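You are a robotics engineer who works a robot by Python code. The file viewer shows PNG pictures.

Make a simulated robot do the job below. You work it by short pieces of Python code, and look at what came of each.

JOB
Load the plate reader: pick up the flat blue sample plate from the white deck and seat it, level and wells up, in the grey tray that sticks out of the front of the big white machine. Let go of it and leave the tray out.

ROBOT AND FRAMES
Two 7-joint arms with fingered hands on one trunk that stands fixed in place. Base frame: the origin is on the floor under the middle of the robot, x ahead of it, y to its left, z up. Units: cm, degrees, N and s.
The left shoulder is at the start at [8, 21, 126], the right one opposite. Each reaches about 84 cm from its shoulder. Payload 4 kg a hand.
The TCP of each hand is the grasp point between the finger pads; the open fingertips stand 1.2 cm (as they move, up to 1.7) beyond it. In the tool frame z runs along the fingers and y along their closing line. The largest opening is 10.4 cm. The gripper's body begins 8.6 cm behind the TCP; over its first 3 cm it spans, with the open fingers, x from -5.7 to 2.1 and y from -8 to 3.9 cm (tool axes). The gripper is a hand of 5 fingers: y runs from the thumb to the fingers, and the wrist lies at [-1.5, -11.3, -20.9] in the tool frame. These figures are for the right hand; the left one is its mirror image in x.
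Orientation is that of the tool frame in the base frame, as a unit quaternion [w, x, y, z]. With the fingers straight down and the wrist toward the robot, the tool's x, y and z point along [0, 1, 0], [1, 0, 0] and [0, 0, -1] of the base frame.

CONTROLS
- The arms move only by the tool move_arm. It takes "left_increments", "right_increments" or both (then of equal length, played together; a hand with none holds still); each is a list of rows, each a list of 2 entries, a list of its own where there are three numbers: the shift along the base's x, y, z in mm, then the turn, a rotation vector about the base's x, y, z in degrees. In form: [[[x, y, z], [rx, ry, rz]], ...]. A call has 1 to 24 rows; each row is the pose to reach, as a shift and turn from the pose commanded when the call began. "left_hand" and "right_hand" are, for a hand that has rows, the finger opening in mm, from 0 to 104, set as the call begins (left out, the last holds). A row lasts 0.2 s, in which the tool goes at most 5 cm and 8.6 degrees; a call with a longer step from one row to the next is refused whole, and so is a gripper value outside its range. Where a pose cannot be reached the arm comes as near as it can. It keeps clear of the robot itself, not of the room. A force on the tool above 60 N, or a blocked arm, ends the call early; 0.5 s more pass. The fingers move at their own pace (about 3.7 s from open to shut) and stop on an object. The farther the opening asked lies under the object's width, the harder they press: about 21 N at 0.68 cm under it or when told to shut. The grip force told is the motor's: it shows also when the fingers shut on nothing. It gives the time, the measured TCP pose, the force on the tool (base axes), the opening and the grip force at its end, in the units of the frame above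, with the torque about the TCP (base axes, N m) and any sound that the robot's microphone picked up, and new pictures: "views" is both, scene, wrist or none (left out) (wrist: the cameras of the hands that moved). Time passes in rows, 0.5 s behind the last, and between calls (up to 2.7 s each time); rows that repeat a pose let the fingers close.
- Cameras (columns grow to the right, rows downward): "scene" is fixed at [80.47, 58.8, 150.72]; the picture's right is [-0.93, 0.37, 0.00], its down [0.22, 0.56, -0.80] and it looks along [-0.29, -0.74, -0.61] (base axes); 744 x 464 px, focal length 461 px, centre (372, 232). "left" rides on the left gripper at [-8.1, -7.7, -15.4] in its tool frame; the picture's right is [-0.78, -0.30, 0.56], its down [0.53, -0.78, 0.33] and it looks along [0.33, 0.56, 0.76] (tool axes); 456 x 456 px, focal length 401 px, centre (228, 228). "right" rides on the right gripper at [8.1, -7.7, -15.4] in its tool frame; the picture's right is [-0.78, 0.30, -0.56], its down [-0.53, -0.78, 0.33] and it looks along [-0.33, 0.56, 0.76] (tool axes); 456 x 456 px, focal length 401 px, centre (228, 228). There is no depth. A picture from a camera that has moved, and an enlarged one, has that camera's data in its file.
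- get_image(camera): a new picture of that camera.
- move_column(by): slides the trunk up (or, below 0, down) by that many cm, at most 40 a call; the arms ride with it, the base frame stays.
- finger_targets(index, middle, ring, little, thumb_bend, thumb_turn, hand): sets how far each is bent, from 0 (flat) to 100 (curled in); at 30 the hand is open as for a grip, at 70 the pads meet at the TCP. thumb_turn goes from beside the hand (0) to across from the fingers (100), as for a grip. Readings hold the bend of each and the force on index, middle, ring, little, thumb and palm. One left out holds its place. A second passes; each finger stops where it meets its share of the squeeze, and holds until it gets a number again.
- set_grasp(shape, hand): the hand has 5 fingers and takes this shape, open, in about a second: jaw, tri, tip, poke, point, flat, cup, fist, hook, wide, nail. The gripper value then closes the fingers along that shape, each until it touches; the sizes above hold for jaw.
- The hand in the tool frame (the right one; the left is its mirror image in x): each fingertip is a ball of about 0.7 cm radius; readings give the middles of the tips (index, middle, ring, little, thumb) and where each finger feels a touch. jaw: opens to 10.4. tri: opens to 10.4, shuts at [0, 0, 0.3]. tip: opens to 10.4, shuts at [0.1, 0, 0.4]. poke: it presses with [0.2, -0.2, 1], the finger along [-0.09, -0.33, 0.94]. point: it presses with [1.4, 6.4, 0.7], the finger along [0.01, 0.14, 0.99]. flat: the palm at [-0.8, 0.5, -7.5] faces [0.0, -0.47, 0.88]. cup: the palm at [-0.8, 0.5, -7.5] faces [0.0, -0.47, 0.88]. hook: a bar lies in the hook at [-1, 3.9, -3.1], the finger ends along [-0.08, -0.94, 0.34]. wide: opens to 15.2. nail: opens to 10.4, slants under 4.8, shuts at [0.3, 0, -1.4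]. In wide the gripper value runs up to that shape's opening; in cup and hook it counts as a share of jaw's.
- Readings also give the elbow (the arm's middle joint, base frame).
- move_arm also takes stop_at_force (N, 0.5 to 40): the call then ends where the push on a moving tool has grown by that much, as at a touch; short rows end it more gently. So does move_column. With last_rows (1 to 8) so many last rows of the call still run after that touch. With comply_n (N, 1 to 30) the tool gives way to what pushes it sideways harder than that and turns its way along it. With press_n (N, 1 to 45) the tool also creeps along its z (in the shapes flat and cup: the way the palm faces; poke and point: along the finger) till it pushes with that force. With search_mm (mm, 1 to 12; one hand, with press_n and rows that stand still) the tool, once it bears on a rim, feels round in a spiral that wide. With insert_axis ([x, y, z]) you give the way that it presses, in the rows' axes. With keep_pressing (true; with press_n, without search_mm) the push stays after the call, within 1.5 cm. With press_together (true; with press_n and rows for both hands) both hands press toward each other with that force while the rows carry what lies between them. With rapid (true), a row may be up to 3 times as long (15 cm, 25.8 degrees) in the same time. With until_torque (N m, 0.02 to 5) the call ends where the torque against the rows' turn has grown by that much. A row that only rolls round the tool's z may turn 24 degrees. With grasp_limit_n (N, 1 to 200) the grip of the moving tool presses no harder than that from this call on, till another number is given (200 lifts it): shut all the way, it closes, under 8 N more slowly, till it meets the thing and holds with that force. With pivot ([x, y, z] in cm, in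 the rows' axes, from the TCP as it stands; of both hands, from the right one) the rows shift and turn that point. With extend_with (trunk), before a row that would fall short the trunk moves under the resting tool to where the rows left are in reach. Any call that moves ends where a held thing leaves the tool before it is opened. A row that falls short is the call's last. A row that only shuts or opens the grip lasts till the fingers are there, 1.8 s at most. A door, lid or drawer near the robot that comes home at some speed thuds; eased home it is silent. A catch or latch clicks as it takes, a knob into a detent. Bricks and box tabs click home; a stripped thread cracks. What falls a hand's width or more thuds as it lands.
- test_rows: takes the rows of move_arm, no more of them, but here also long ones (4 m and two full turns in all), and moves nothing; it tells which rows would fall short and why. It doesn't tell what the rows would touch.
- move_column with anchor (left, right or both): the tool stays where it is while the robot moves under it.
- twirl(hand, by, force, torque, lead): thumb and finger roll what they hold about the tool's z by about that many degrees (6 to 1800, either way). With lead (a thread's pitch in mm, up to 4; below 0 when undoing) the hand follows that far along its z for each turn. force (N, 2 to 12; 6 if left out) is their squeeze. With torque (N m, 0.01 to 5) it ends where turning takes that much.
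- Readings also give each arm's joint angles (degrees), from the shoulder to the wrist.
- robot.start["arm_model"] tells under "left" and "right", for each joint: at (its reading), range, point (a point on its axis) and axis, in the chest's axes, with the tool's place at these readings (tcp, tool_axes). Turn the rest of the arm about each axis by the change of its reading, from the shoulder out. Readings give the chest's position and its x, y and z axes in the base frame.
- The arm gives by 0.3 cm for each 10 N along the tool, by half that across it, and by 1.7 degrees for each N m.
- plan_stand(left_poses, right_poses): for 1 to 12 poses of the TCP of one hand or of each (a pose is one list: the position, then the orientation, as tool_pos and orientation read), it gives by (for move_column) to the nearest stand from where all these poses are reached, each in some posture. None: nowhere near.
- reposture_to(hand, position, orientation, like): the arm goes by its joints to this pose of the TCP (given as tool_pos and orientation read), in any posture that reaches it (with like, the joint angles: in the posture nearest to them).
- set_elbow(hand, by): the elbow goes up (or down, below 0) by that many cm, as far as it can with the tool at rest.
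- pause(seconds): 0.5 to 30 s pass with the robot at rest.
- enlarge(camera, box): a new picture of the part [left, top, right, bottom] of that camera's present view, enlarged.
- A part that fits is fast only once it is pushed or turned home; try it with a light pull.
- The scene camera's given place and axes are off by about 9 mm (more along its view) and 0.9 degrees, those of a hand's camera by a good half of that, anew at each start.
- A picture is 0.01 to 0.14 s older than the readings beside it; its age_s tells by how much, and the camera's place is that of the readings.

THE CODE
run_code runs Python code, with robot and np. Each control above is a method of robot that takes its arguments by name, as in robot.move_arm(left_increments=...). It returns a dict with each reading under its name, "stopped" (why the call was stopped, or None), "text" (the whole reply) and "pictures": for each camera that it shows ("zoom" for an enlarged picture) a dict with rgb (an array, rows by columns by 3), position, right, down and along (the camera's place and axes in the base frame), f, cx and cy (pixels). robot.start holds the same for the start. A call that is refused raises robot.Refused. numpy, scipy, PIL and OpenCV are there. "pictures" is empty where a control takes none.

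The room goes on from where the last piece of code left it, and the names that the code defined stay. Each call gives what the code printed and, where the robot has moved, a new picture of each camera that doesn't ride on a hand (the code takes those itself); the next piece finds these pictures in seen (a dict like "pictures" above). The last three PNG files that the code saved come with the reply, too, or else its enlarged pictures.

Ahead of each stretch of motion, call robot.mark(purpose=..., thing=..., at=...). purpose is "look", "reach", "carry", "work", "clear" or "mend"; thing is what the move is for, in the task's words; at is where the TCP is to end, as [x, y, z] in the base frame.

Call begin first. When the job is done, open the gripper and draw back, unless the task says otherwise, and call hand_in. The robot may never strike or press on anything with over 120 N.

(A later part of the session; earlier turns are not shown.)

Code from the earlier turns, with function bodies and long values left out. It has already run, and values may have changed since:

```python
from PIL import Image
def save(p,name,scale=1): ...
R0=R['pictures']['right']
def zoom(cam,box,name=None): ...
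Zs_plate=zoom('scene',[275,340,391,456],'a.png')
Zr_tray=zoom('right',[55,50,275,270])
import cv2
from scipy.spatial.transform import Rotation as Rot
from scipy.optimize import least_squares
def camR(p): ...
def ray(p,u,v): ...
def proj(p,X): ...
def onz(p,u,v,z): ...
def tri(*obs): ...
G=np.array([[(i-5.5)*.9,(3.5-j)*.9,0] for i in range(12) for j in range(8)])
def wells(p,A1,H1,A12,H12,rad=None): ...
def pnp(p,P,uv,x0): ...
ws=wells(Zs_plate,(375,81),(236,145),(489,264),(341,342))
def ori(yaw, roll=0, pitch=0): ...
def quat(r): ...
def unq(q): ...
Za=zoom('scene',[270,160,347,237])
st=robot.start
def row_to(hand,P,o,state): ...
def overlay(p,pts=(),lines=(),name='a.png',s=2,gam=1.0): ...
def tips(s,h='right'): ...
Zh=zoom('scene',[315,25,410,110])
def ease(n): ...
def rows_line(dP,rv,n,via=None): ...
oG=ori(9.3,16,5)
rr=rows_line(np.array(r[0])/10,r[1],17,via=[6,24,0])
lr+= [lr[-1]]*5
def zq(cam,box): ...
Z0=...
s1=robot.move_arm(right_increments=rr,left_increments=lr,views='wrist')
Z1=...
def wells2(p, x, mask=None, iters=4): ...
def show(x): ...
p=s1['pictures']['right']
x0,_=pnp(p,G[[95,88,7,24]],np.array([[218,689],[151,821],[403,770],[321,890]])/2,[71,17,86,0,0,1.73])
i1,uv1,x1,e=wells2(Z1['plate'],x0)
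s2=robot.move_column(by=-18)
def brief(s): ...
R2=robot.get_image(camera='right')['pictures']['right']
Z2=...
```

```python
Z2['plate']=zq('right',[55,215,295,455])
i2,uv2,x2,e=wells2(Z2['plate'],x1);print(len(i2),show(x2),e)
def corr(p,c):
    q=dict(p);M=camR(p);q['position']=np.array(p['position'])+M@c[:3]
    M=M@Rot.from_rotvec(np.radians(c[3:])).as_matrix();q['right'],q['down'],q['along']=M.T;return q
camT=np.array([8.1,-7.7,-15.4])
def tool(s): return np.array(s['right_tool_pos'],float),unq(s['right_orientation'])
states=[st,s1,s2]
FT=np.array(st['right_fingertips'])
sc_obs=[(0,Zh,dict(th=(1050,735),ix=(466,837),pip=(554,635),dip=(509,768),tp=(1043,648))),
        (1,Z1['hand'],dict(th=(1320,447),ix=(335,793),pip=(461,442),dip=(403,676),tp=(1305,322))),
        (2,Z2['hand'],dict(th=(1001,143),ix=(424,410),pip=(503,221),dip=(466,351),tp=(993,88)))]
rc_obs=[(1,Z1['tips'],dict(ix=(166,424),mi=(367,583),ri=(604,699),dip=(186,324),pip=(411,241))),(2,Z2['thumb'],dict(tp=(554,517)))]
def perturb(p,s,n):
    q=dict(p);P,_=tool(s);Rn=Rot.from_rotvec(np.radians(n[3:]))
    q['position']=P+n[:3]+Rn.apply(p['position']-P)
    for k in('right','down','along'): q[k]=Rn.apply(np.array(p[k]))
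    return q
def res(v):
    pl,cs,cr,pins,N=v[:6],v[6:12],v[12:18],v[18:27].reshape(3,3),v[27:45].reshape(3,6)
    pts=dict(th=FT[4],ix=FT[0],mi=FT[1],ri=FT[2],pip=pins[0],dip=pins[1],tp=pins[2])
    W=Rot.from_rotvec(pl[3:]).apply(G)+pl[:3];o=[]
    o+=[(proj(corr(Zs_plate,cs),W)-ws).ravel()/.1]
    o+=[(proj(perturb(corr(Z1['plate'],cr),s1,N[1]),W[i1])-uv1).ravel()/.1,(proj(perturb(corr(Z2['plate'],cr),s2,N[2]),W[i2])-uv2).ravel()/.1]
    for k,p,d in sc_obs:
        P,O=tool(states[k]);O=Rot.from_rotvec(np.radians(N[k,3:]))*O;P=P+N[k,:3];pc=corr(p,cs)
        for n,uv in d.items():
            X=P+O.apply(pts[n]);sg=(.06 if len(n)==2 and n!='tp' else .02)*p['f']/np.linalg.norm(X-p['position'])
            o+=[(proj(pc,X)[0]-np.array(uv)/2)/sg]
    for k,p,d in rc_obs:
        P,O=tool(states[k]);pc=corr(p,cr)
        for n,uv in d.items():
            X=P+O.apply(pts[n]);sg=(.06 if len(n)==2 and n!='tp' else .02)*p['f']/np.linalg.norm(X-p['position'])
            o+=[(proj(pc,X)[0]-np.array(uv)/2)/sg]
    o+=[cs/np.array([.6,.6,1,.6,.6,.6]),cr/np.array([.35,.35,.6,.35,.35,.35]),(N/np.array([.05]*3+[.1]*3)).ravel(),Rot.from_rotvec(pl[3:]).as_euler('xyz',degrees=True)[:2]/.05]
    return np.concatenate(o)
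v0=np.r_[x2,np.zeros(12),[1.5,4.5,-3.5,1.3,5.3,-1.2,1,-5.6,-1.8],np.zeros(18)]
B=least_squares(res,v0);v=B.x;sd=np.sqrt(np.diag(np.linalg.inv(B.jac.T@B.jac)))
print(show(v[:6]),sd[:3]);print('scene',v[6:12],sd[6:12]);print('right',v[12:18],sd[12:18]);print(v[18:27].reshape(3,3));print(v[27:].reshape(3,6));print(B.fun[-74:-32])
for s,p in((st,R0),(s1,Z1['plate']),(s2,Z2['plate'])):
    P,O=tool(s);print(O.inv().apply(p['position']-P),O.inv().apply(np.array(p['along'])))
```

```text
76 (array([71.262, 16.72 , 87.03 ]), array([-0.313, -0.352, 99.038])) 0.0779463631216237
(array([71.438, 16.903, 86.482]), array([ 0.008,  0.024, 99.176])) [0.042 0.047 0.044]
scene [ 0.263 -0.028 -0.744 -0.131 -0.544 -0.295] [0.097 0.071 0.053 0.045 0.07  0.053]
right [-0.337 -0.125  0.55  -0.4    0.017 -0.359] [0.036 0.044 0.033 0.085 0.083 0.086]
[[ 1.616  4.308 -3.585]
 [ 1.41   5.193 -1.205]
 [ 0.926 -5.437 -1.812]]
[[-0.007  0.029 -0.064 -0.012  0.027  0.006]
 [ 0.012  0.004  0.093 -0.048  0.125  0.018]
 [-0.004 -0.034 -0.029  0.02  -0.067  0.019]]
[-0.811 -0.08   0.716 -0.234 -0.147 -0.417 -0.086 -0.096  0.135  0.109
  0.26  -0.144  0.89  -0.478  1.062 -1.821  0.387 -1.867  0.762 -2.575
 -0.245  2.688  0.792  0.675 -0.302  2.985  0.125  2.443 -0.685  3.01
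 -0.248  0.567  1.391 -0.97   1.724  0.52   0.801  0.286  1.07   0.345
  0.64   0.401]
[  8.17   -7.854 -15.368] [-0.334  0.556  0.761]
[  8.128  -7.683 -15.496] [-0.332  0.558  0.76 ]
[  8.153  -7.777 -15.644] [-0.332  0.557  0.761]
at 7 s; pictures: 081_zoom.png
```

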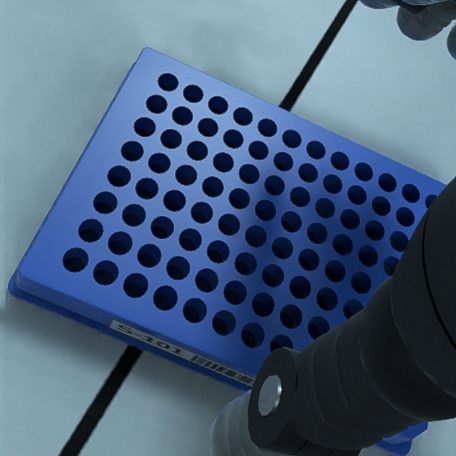

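```python
cams=[R0,Z1['plate'],Z2['plate']]
Cn_R=Rot.concatenate([tool(s)[1].inv()*Rot.from_matrix(camR(p)) for s,p in zip(states,cams)]).mean()
Cn_p=np.array([8.12,-7.73,-15.43])
def truepose(s,p):
    P,O=tool(s);O2=Rot.from_matrix(camR(p))*Cn_R.inv();Om=Rot.concatenate([O,O2]).mean()
    return (P+p['position']-Om.apply(Cn_p))/2,Om
def handcam(p,P,O,cr):
    q=dict(p);q['position']=P+O.apply(Cn_p);q['right'],q['down'],q['along']=(O*Cn_R).as_matrix().T;return corr(q,cr)
TP=[truepose(s,p) for s,p in zip(states,cams)]
def pose_k(k,N): return TP[k][0]+N[k,:3],Rot.from_rotvec(np.radians(N[k,3:]))*TP[k][1]
def res(v):
    pl,cs,cr,pins,N=v[:6],v[6:12],v[12:18],v[18:27].reshape(3,3),v[27:45].reshape(3,6)
    pts=dict(th=FT[4],ix=FT[0],mi=FT[1],ri=FT[2],pip=pins[0],dip=pins[1],tp=pins[2])
    W=Rot.from_rotvec(pl[3:]).apply(G)+pl[:3];o=[]
    o+=[(proj(corr(Zs_plate,cs),W)-ws).ravel()/.15]
    o+=[(proj(handcam(Z1['plate'],*pose_k(1,N),cr),W[i1])-uv1).ravel()/.15,(proj(handcam(Z2['plate'],*pose_k(2,N),cr),W[i2])-uv2).ravel()/.2]
    for obs,isS in((sc_obs,1),(rc_obs,0)):
      for k,p,d in obs:
        P,O=pose_k(k,N);pc=corr(p,cs) if isS else handcam(p,P,O,cr)
        for n,uv in d.items():
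            X=P+O.apply(pts[n]);sg=(.06 if len(n)==2 and n!='tp' else .015)*p['f']/np.linalg.norm(X-p['position'])
            o+=[(proj(pc,X)[0]-np.array(uv)/2)/sg]
    o+=[cs/np.array([.6,.6,1,.6,.6,.6]),cr/np.array([.35,.35,.6,.35,.35,.35]),(N/np.array([.07]*3+[.1]*3)).ravel(),Rot.from_rotvec(pl[3:]).as_euler('xyz',degrees=True)[:2]/.05]
    return np.concatenate(o)
B=least_squares(res,v);v=B.x;sd=np.sqrt(np.diag(np.linalg.inv(B.jac.T@B.jac)))
print(show(v[:6]),sd[:3]);print('scene',v[6:12]);print('right',v[12:18]);print(v[18:27].reshape(3,3));print(v[27:].reshape(3,6));print(B.fun[-74:-32])
PL=v[:6].copy();CS=v[6:12].copy();CR=v[12:18].copy();P2,O2=pose_k(2,v[27:].reshape(3,6))
print(P2,(O2*oG.inv()).as_rotvec(degrees=True))
RP=Rot.from_rotvec(PL[3:])
for roll,pitch in((16,5),(16,4.5),(15,4.5),(16,4)):
    o=ori(9.2,roll,pitch);Pg=np.r_[PL[:2],86.55]+RP.apply([-.3,.05,0]);w=Pg+o.apply([-1.5,-11.3,-20.9])
    print(roll,pitch,Pg,np.linalg.norm(w-[8.0,-20.9,108.1]));print(RP.inv().apply(Pg+o.apply(FT)-PL[:3])+[0,0,1.44])
    print(robot.test_rows(right_increments=[[list((Pg-P2)*10),list((o*O2.inv()).as_rotvec(degrees=True))]])['text'].split('\n')[0])
```

```text
(array([71.45 , 16.957, 86.564]), array([-0.016, -0.005, 99.094])) [0.054 0.058 0.053]
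scene [ 0.198 -0.049 -0.824 -0.132 -0.473 -0.251]
right [-0.299 -0.163  0.38  -0.273  0.035 -0.25 ]
[[ 1.608  4.314 -3.584]
 [ 1.405  5.201 -1.201]
 [ 1.004 -5.409 -1.846]]
[[-0.02   0.007 -0.003 -0.003  0.003  0.003]
 [ 0.016 -0.002  0.03  -0.006 -0.002  0.015]
 [ 0.005 -0.008 -0.028 -0.022  0.075 -0.001]]
[-0.91  -0.056  0.854 -0.221 -0.182 -0.257 -0.105  0.241  0.24   0.081
 -0.372  0.71   0.654  0.023  0.477 -0.307 -0.7   -0.256 -0.354 -0.015
  0.067  1.384  1.245 -0.121 -0.02   0.869  1.088  0.337  0.785  0.293
 -0.419  0.415  1.098 -1.258  1.293  0.092  0.492 -0.084  0.426  0.083
  0.631 -0.216]
[70.792 16.826 92.695] [-0.082 -0.016  0.152]
16 5 [71.448 16.653 86.55 ] 59.12714168301772
[[ 0.358 -5.717  1.813]
 [-1.29  -5.882  1.332]
 [-3.031 -5.93   1.169]
 [-4.936 -5.519  2.59 ]
 [-0.169  5.933  0.745]]
every row is in reach
16 4.5 [71.448 16.653 86.55 ] 59.27511952286932
[[ 0.358 -5.72   1.762]
 [-1.29  -5.881  1.28 ]
 [-3.031 -5.928  1.117]
 [-4.936 -5.529  2.541]
 [-0.169  5.939  0.797]]
every row is in reach
15 4.5 [71.448 16.653 86.55 ] 59.37590384100585
[[ 0.356 -5.721  1.751]
 [-1.3   -5.88   1.298]
 [-3.044 -5.924  1.164]
 [-4.923 -5.522  2.622]
 [-0.172  5.939  0.794]]
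every row is in reach
16 4 [71.448 16.653 86.55 ] 59.42437279458447
[[ 0.358 -5.723  1.712]
 [-1.29  -5.88   1.228]
 [-3.031 -5.925  1.065]
 [-4.936 -5.538  2.493]
 [-0.169  5.944  0.848]]
every row is in reach
at 7 s; pictures: scene
```

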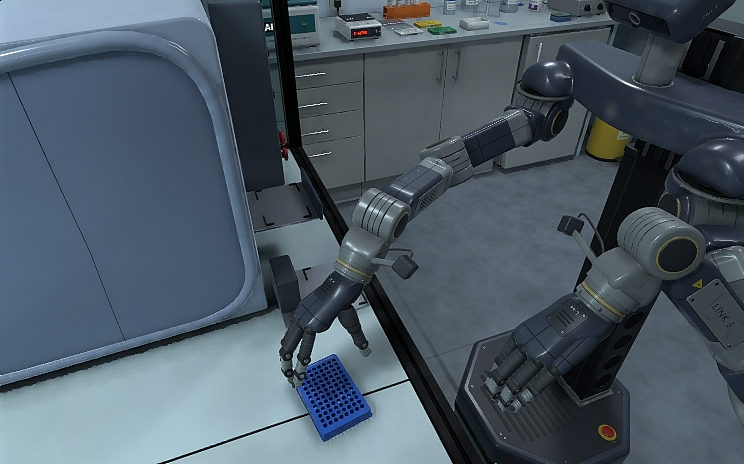

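```python
oG=ori(9.1,16,4.2);Pg=np.array([71.43,16.8,86.68])
robot.mark(purpose='reach',thing='blue sample plate',at=list(map(float,Pg)))
s3=robot.move_arm(right_increments=rows_line(Pg-P2,(oG*O2.inv()).as_rotvec(degrees=True),7,via=np.r_[(Pg-P2)[:2],-3]),right_hand=95,views='wrist')
brief(s3)
def guess(p,uvs=None): pass
def plate_in(p,x): 
    i,uv,x,e=wells2(p,x,iters=5);return x,len(i),e
R3=s3['pictures']['right'];P3,O3=truepose(s3,R3)
x3,n,e=plate_in(handcam(R3,P3,O3,CR),PL);print(P3,show(x3),n,e)
print(Rot.from_rotvec(x3[3:]).inv().apply(P3+O3.apply(np.array(s3['right_fingertips']))-x3[:3])+[0,0,1.44])
Z3=zq('scene',[265,345,405,450]);overlay(corr(Z3,CS),[(t,.7) for t in P3+O3.apply(np.array(s3['right_fingertips']))],name='a.png',gam=.7);save(R3,'b.png',2)
```

```text
stopped None
clock: 9.1
right_tool_pos: [71.51, 16.85, 87.44]
right_orientation: [-0.072, 0.637, 0.756, 0.129]
right_wrist_force: [-2.3, -1.3, 10.4]
right_torque: [-0.09, -0.67, -0.16]
right_finger_gap: 9.55
right_gripper_force: 0.0
right_shape: jaw
right_bend: [33.0, 33.0, 33.0, 34.0, 34.0, 98.0]
right_finger forces: [0.0, 7.0, 4.2, 0.0, 0.1, 0.1]
right_fingertips: [[0.62, 5.48, 0.43], [-1.07, 5.61, 0.33], [-2.6, 5.62, 0.0], [-4.28, 5.35, -1.63], [0.04, -5.46, 0.28]]
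right_touch: [-, [-1.48, 5.74, 1.06], [-3.07, 6.02, 0.63], -, -]
right_joint angles: [-22.0, 83.1, -56.4, 17.2, 46.8, -47.9, 35.1]
right_elbow: [36.0, -11.46, 103.57]
right joints allow a turn about the tool's z of: [10.0, -30.0]
trunk travel left (down, up): [-45.5, 38.5]
chest position: [0.07, 0.17, 108.15]
Traceback (most recent call last):
  File "code14", line 7, in plate_in
    i,uv,x,e=wells2(p,x,iters=5);return x,len(i),e
             ~~~~~~^^^^^^^^^^^^^
  File "code10", line 19, in wells2
    uv=np.array(uv);x,e=pnp(p,G[idx],uv,x)
                        ~~~^^^^^^^^^^^^^^^
  File "code4", line 41, in pnp
    r=least_squares(f,x0,loss='soft_l1'); return r.x,np.sqrt(np.mean(r.fun**2))
  File "code4", line 40, in <lambda>
    f=lambda x:(proj(p,Rot.from_rotvec(x[3:]).apply(P)+x[:3])-uv).ravel()
                ~~~~~~~~~~~~~~~~~~~~~~~~~~~~~~~~~~~~~~~~~~~~~^~~
ValueError: operands could not be broadcast together with shapes (0,2) (0,)
at 9 s; pictures: scene
```

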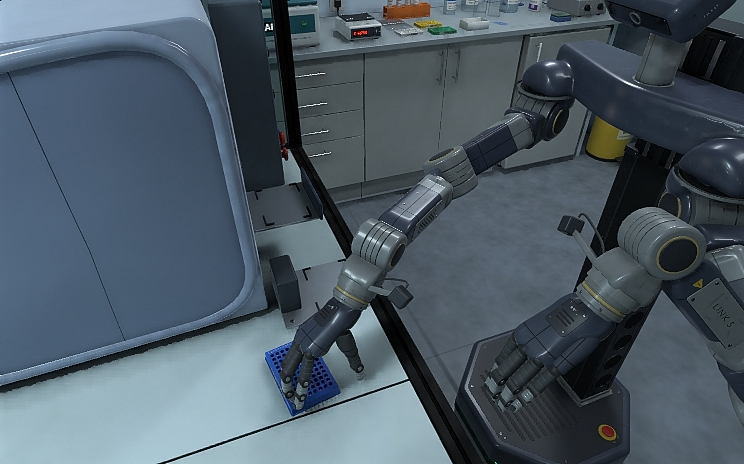

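```python
Z3=zq('scene',[245,325,385,435]);save(Z3,'a.png',2);save(R3,'b.png',2)
R3b=robot.get_image(camera='right')['pictures']['right'];L3=robot.get_image(camera='left')['pictures']['left'];save(L3,'c.png',2)
print(s3['text'][-600:]); print([k for k in s3])
```

```text
33.0, 33.0, 34.0, 34.0, 98.0]
right_finger forces: [0.0, 7.0, 4.2, 0.0, 0.1, 0.1]
right_fingertips: [[0.62, 5.48, 0.43], [-1.07, 5.61, 0.33], [-2.6, 5.62, 0.0], [-4.28, 5.35, -1.63], [0.04, -5.46, 0.28]]
right_touch: [-, [-1.48, 5.74, 1.06], [-3.07, 6.02, 0.63], -, -]
right_joint angles: [-22.0, 83.1, -56.4, 17.2, 46.8, -47.9, 35.1]
right_elbow: [36.0, -11.46, 103.57]
right joints allow a turn about the tool's z of: [10.0, -30.0]
trunk travel left (down, up): [-45.5, 38.5]
chest position: [0.07, 0.17, 108.15]
chest axes: [[1.0, -0.0001, -0.0012], [0.0001, 1.0, -0.0011], [0.0012, 0.0011, 1.0]]
['stopped', 'text', 'clock', 'left_tool_pos', 'left_orientation', 'left_wrist_force', 'left_torque', 'left_finger_gap', 'left_gripper_force', 'left_shape', 'left_bend', 'left_finger forces', 'left_fingertips', 'left_joint angles', 'left_elbow', 'right_tool_pos', 'right_orientation', 'right_wrist_force', 'right_torque', 'right_finger_gap', 'right_gripper_force', 'right_shape', 'right_bend', 'right_finger forces', 'right_fingertips', 'right_touch', 'right_joint angles', 'right_elbow', "right joints allow a turn about the tool's z of", 'trunk travel left (down, up)', 'chest position', 'chest axes', 'pictures']
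at 9 s; pictures: a.png, b.png, c.png
```

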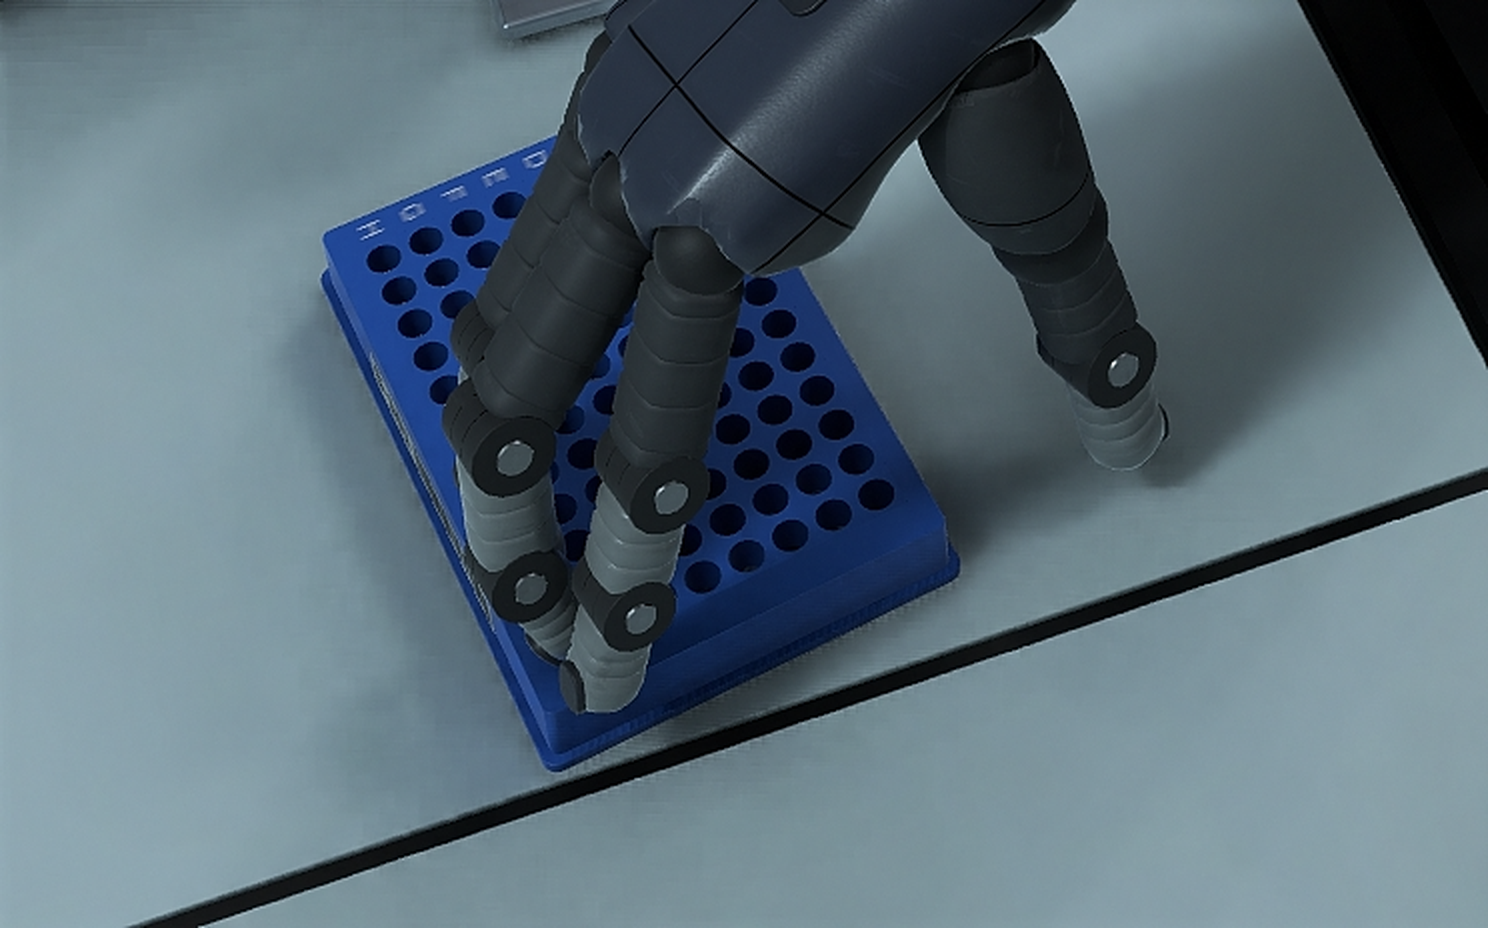

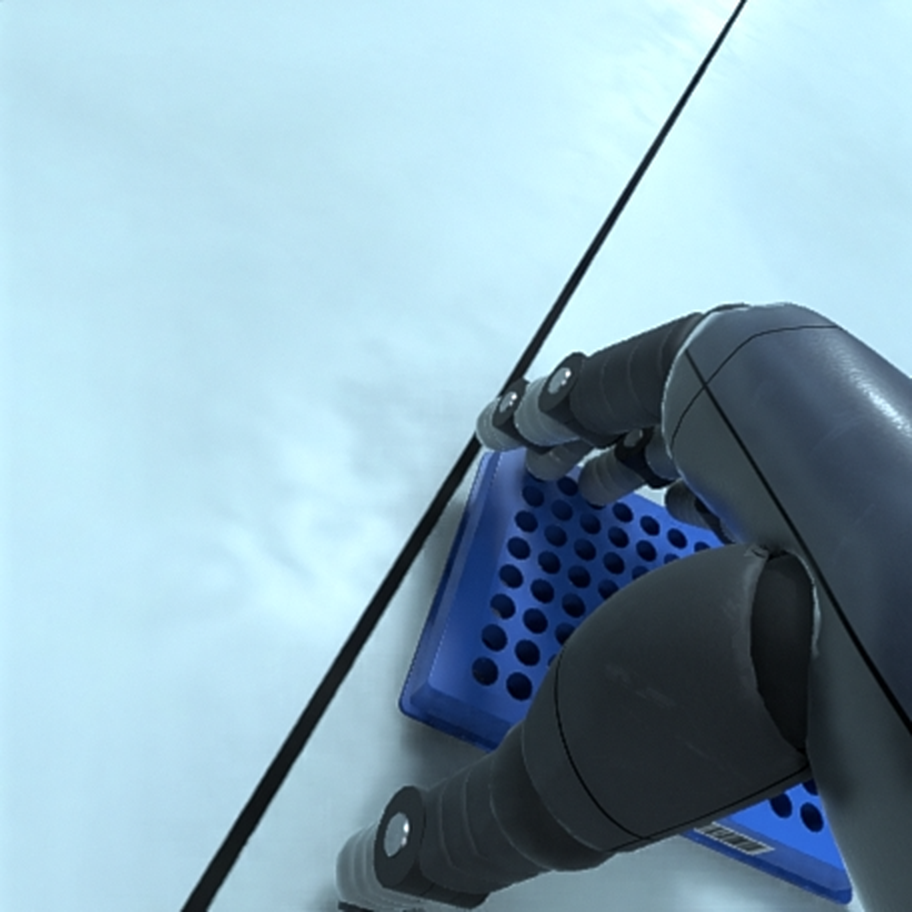

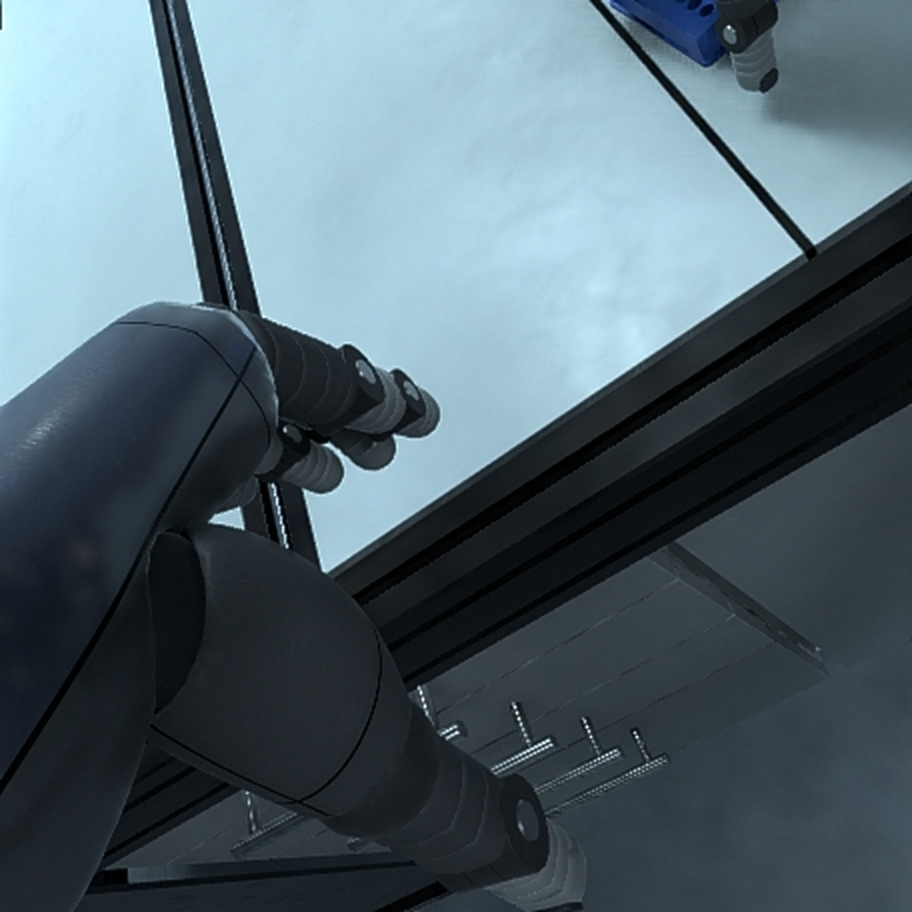

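```python
def flatpnp(p,ids,uv,x0,z):
    f=lambda y:(proj(p,Rot.from_rotvec([0,0,y[2]]).apply(G[ids])+[y[0],y[1],z])-uv).ravel()
    y=least_squares(f,x0).x;return np.array([y[0],y[1],z,0,0,y[2]])
pc=corr(Z3,CS)
xg=flatpnp(pc,[7,4,88,92],np.array([[384,258],[510,205],[876,494],[703,577]])/2,[74,12,1.7],86.56)
xs3,n,e=plate_in(pc,xg);print(show(xs3),n,e)
for p in(R3,R3b):
    x3,n,e=plate_in(handcam(p,P3,O3,CR),xs3);print(P3,show(x3),n,e)
print('touch z',P3+O3.apply([[-1.48,5.74,1.06],[-3.07,6.02,.63]]))
PL=xs3;RP=Rot.from_rotvec(PL[3:]);yawP=show(PL)[1][2]-90
Pc,Oc=Pg.copy(),oG   # commanded
for roll,pitch,off in((16,4.2,-.2),(16,5,-.2),(18,5,-.5),(20,5,-.5),(20,6,-.5),(16,6,-.5),(23,6,0),(25,6.5,0)):
    o=ori(yawP,roll,pitch);Pn=np.r_[PL[:2],86.7]+RP.apply([off,.05,0]);w=Pn+o.apply([-1.5,-11.3,-20.9])
    print(roll,pitch,Pn,np.linalg.norm(w-[8.0,-20.9,108.1]),robot.test_rows(right_increments=[[list((Pn-Pc)*10),list((o*Oc.inv()).as_rotvec(degrees=True))]])['text'].split('\n')[0])
```

```text
(array([74.783, 11.401, 86.664]), array([-0.015, -0.13 , 98.441])) 23 0.07259143919829936
[71.449 16.879 87.415] (array([74.749, 11.32 , 86.502]), array([-0.156,  0.089, 98.556])) 21 0.24496554983825486
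[71.449 16.879 87.415] (array([74.749, 11.32 , 86.503]), array([-0.154,  0.088, 98.558])) 21 0.24623943719828936
touch z [[77.41  16.671 86.592]
 [77.944 15.088 86.601]]
16 4.2 [74.763 11.196 86.7  ] 59.9405288259948 every row is in reach
16 5 [74.763 11.196 86.7  ] 59.695735929279955 every row is in reach
18 5 [74.807 10.899 86.699] 59.49590573176084 every row is in reach
20 5 [74.807 10.899 86.699] 59.38361922527903 every row is in reach
20 6 [74.807 10.899 86.699] 59.09181661158001 every row is in reach
16 6 [74.807 10.899 86.699] 59.32067542211167 every row is in reach
23 6 [74.734 11.393 86.7  ] 59.06391468021177 every row is in reach
25 6.5 [74.734 11.393 86.7  ] 58.85335095990058 every row is in reach
at 9 s; pictures: scene
```

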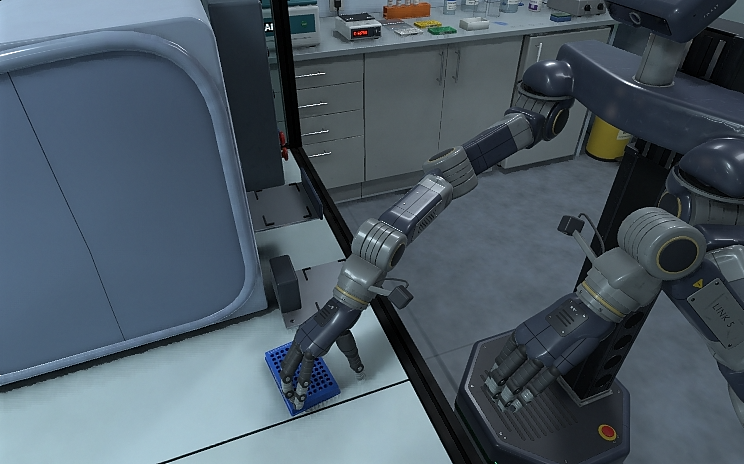

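```python
oG=ori(8.5,18,5);PL=np.array([74.76,11.35,86.56,0,0,np.radians(98.5)]);RP=Rot.from_rotvec(PL[3:])
offG=RP.apply([-.25,.15,0])
Pn=np.r_[PL[:2],88.7]+offG;d=Pn-Pc;rv=(oG*Oc.inv()).as_rotvec(degrees=True)
rows=[[[0,0,8.],[0,0,0]],[[0,0,18.],[0,0,0]]]
for s,z in zip(ease(5),[24,26,26,24,d[2]*10]): rows.append([[float(d[0]*10*s),float(d[1]*10*s),float(z)],[float(a) for a in rv*s]])
print(robot.test_rows(right_increments=rows)['text'].split('\n')[0])
robot.mark(purpose='mend',thing='blue sample plate',at=[float(Pn[0]),float(Pn[1]),86.72])
s4=robot.move_arm(right_increments=rows,views='wrist')
R4=s4['pictures']['right'];P4,O4=truepose(s4,R4)
x4,n,e=plate_in(handcam(R4,P4,O4,CR),PL);print(Pn,P4,(O4*oG.inv()).as_rotvec(degrees=True),show(x4),n,e)
Pg=np.r_[x4[:2],x4[2]+.18]+offG;d=Pg-P4;print(d)
if n>15 and np.linalg.norm(d[:2])<.4 and abs(d[2]+2)<.4:
    robot.mark(purpose='reach',thing='blue sample plate',at=list(map(float,Pg)))
    s5=robot.move_arm(right_increments=rows_line(d,[0,0,0],5),stop_at_force=4,views='wrist');brief(s5)
    R5=s5['pictures']['right'];P5,O5=truepose(s5,R5);save(R5,'b.png',2)
    x5,n,e=plate_in(handcam(R5,P5,O5,CR),PL);print(P5,show(x5),n,e)
    print(Rot.from_rotvec(x5[3:]).inv().apply(P5+O5.apply(np.array(s5['right_fingertips']))-x5[:3]))
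else: brief(s4);save(R4,'b.png',2)
save(zq('scene',[235,320,375,430]),'a.png',2)
```

```text
every row is in reach
[74.649 11.081 88.7  ] [74.572 10.934 88.626] [-0.075 -0.025  0.069] (array([74.723, 11.268, 86.589]), array([ 0.14 ,  0.108, 98.794])) 62 0.1338766920968446
[ 0.04   0.065 -1.857]
stopped None
clock: 12.3
right_tool_pos: [74.7, 11.09, 86.6]
right_orientation: [-0.09, 0.638, 0.753, 0.135]
right_wrist_force: [-0.1, 0.6, 0.7]
right_torque: [0.01, 0.02, -0.02]
right_finger_gap: 9.54
right_gripper_force: 0.1
right_shape: jaw
right_bend: [33.0, 34.0, 34.0, 34.0, 34.0, 98.0]
right_finger forces: [0.0, 0.0, 0.0, 0.0, 0.0, 0.0]
right_fingertips: [[0.62, 5.48, 0.43], [-1.13, 5.46, 0.44], [-2.73, 5.54, 0.05], [-4.28, 5.35, -1.63], [0.04, -5.46, 0.28]]
right_joint angles: [-16.7, 82.7, -50.4, 14.3, 51.0, -46.3, 24.0]
right_elbow: [36.65, -13.85, 102.82]
right joints allow a turn about the tool's z of: [10.0, -20.0]
trunk travel left (down, up): [-45.5, 38.5]
chest position: [0.28, 0.11, 108.13]
[74.722 11.043 86.701] (array([74.746, 11.205, 86.556]), array([ 0.081,  0.126, 98.733])) 46 0.19288931697007444
[[ 0.55  -5.431  0.423]
 [-1.11  -5.456 -0.128]
 [-2.753 -5.542 -0.246]
 [-4.746 -5.247  0.849]
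 [-0.016  5.463 -0.6  ]]
at 12 s; pictures: scene, b.png, a.png
```

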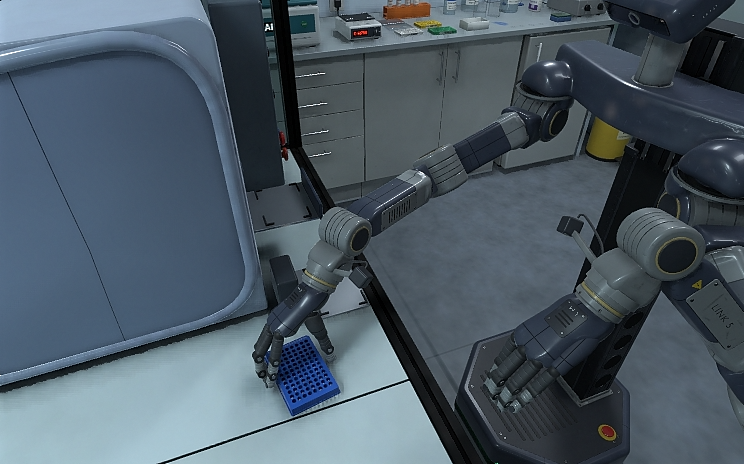

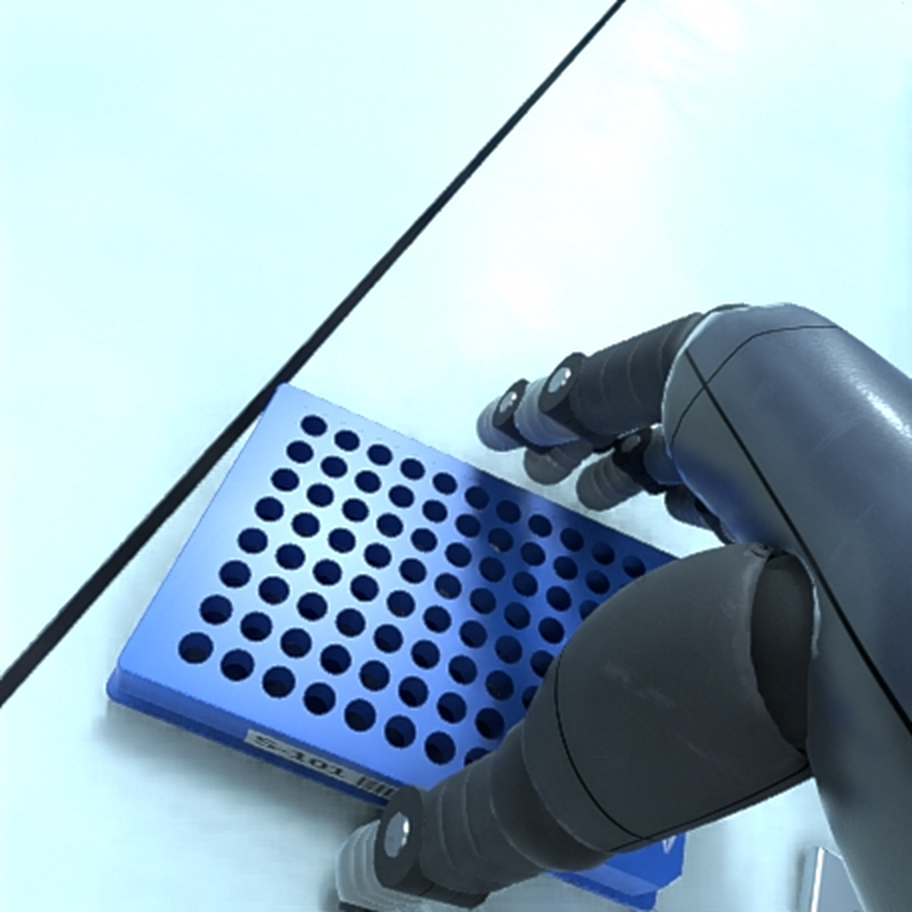

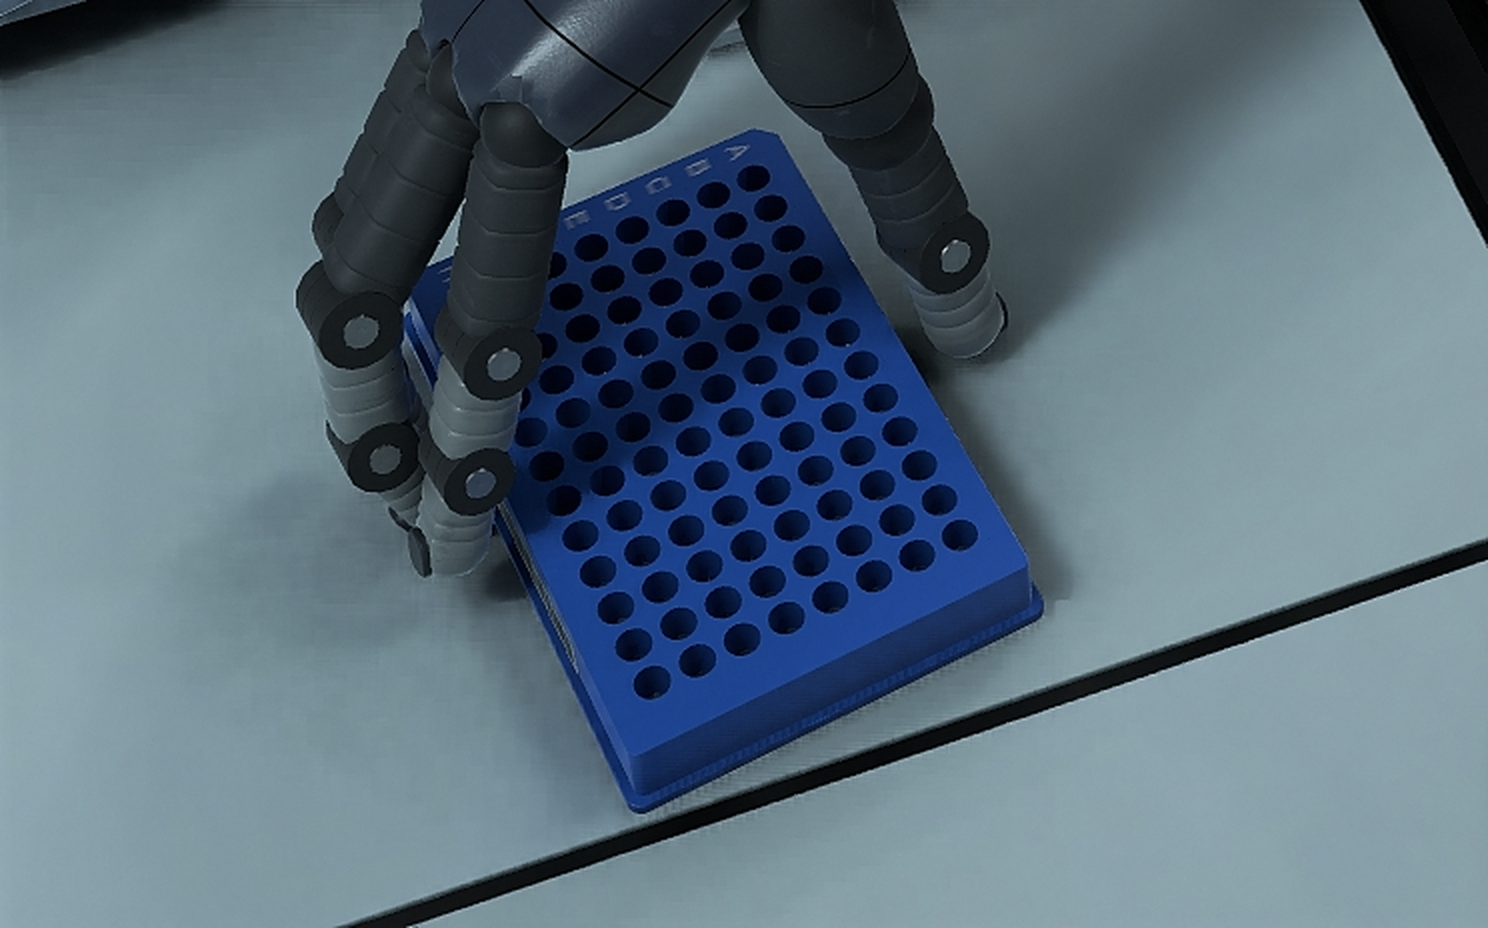

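```python
robot.mark(purpose='reach',thing='blue sample plate',at=[74.7,11.05,86.63])
s6=robot.move_arm(right_increments=[[[0,0,-.7],[0,0,0]]]*4,right_hand=72,grasp_limit_n=14,views='wrist');brief(s6)
def inhand(s,xguess):
    p=s['pictures']['right'];P,O=truepose(s,p)
    x,n,e=plate_in(handcam(p,P,O,CR),xguess);print('tcp',P,'plate',show(x),n,round(e,3))
    Rp=Rot.from_rotvec(x[3:]);print(Rp.inv().apply(P+O.apply(np.array(s['right_fingertips']))-x[:3]))
    return P,O,x
P6,O6,x6=inhand(s6,x5);save(s6['pictures']['right'],'b.png',2);save(zq('scene',[235,320,375,430]),'a.png',2)
```

```text
stopped None
clock: 13.9
right_tool_pos: [74.51, 11.09, 86.79]
right_orientation: [-0.089, 0.639, 0.752, 0.135]
right_wrist_force: [0.3, -0.5, 0.6]
right_mean force: [0.13, 0.37, -0.09]
right_torque: [-0.02, -0.06, 0.02]
right_finger_gap: 7.94
right_gripper_force: 14.3
right_shape: jaw
right_bend: [40.0, 40.0, 40.0, 43.0, 40.0, 98.0]
right_finger forces: [5.2, 4.4, 1.6, 0.9, 11.8, 0.1]
right_fingertips: [[0.64, 4.65, 0.52], [-1.15, 4.61, 0.37], [-2.87, 4.59, -0.01], [-4.26, 4.45, -1.27], [0.14, -4.5, 0.27]]
right_touch: [[0.63, 4.22, 0.62], [-1.19, 4.11, 0.41], [-2.68, 4.06, 0.04], [-4.47, 4.1, -0.97], [0.13, -3.98, 0.38]]
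right_joint angles: [-16.2, 82.2, -50.6, 15.5, 50.6, -46.5, 24.7]
right_elbow: [36.53, -14.28, 102.91]
right joints allow a turn about the tool's z of: [20.0, -20.0]
trunk travel left (down, up): [-45.5, 38.5]
chest position: [0.28, 0.1, 108.13]
tcp [74.539 11.053 86.756] plate (array([74.549, 11.282, 86.679]), array([-0.014,  0.181, 96.927])) 62 0.238
[[ 0.672 -4.598  0.198]
 [-1.075 -4.643 -0.217]
 [-2.828 -4.688 -0.392]
 [-4.546 -4.527  0.358]
 [-0.134  4.504 -0.539]]
at 14 s; pictures: scene, b.png, a.png
```

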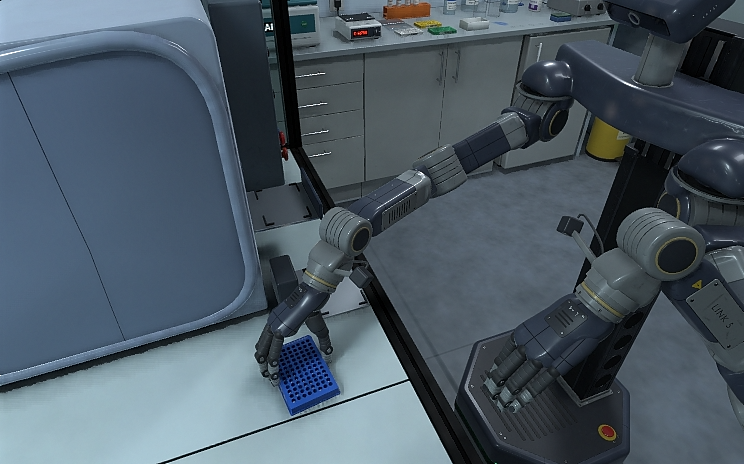

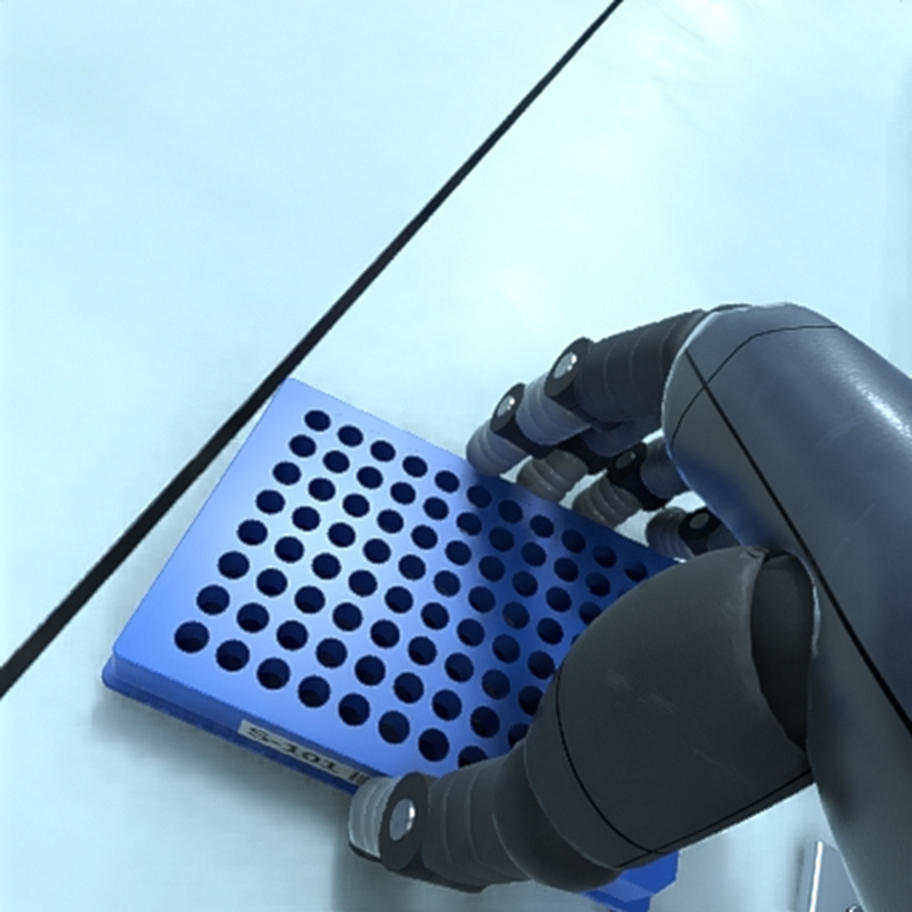

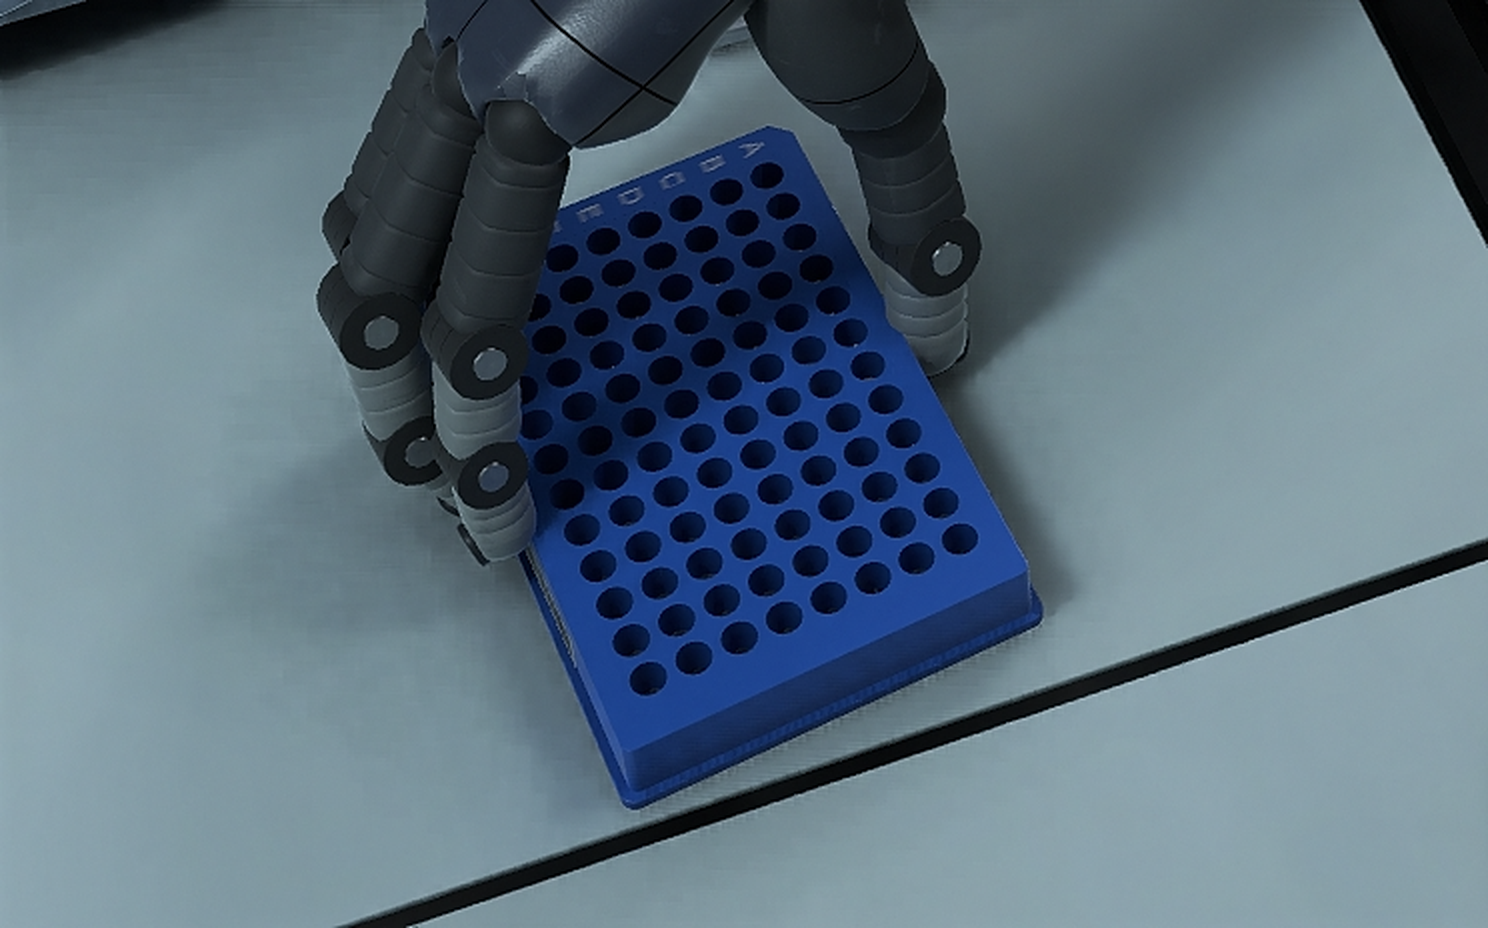

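```python
def mosaic(ps,name,s=2,gam=.6,lines=(),cols=2):
    ims=[]
    for p in ps:
        overlay(p,lines=lines,name='/tmp/t.png',s=s,gam=gam);ims.append(Image.open('/tmp/t.png').copy())
    w,h=ims[0].size;M=Image.new('RGB',(w*cols,h*((len(ims)+cols-1)//cols)))
    for k,i in enumerate(ims):M.paste(i,(k%cols*w,k//cols*h))
    M.save(name)
N=v[27:].reshape(3,6);P0,O0=pose_k(0,N)
Zr_c=handcam(Zr_tray,P0,O0,CR);Za_c=corr(Za,CS);Z0c={k:handcam(p,P0,O0,CR) for k,p in Z0.items()}
for n,a,b in[('FLc',(233,772),(323,228)),('FRc',(97,370),(714,521)),('FLe',(198,669),(424,305)),('FRe',(129,460),(623,456)),('FLs',(331,754),(293,264)),('FRs',(185,354),(696,561)),('NLs',(683,677),(184,421)),('NRs',(505,289),(626,724)),('lipL',(890,526),(108,431)),('lipR',(663,90),(682,817))]:
    print(n,tri((Za_c,a[0]/2,a[1]/2),(Zr_c,b[0]/2,b[1]/2)))
def boxes(t):
    cx,cy,z,yaw,a,b,w,h,la,lb=t;out=[]
    for sx in(1,-1):
        for sy in(1,-1):
            out.append((sorted([sx*a,sx*(a+w)]),sorted([sy*(b-lb),sy*b])))
            out.append((sorted([sx*(a-la),sx*(a+w)]),sorted([sy*b,sy*(b+w)])))
    Rz=Rot.from_euler('z',yaw,degrees=True)
    return [Rz.apply([[x,y,zz] for zz in(0,h) for x,y in((X[0],Y[0]),(X[1],Y[0]),(X[1],Y[1]),(X[0],Y[1]))])+[cx,cy,z] for X,Y in out]
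def blines(t):
    L=[]
    for c in boxes(t): L+=[c[[0,1,2,3,0]],c[[4,5,6,7,4]]]+[c[[k,k+4]] for k in range(4)]
    return L
mosaic([Z0c[k] for k in('FL','FR','NL','NR')],'a.png',s=2)
```

```text
FLc (array([ 73.6  , -17.953,  96.046]), [0.03, 0.03])
FRc (array([ 73.58 , -31.381,  96.039]), [0.02, 0.02])
FLe (array([ 73.593, -21.198,  96.005]), [0.02, 0.02])
FRe (array([ 73.539, -28.083,  96.03 ]), [0.05, 0.05])
FLs (array([ 71.968, -17.862,  96.047]), [0.03, 0.03])
FRs (array([ 71.954, -31.365,  96.02 ]), [0.02, 0.02])
NLs (array([ 65.912, -17.897,  96.058]), [0.02, 0.02])
NRs (array([ 65.884, -31.355,  96.065]), [0.06, 0.06])
lipL (array([ 62.434, -16.779,  99.071]), [0.07, 0.07])
lipR (array([ 62.343, -32.448,  99.116]), [0.05, 0.05])
at 14 s; pictures: t.png, a.png
```

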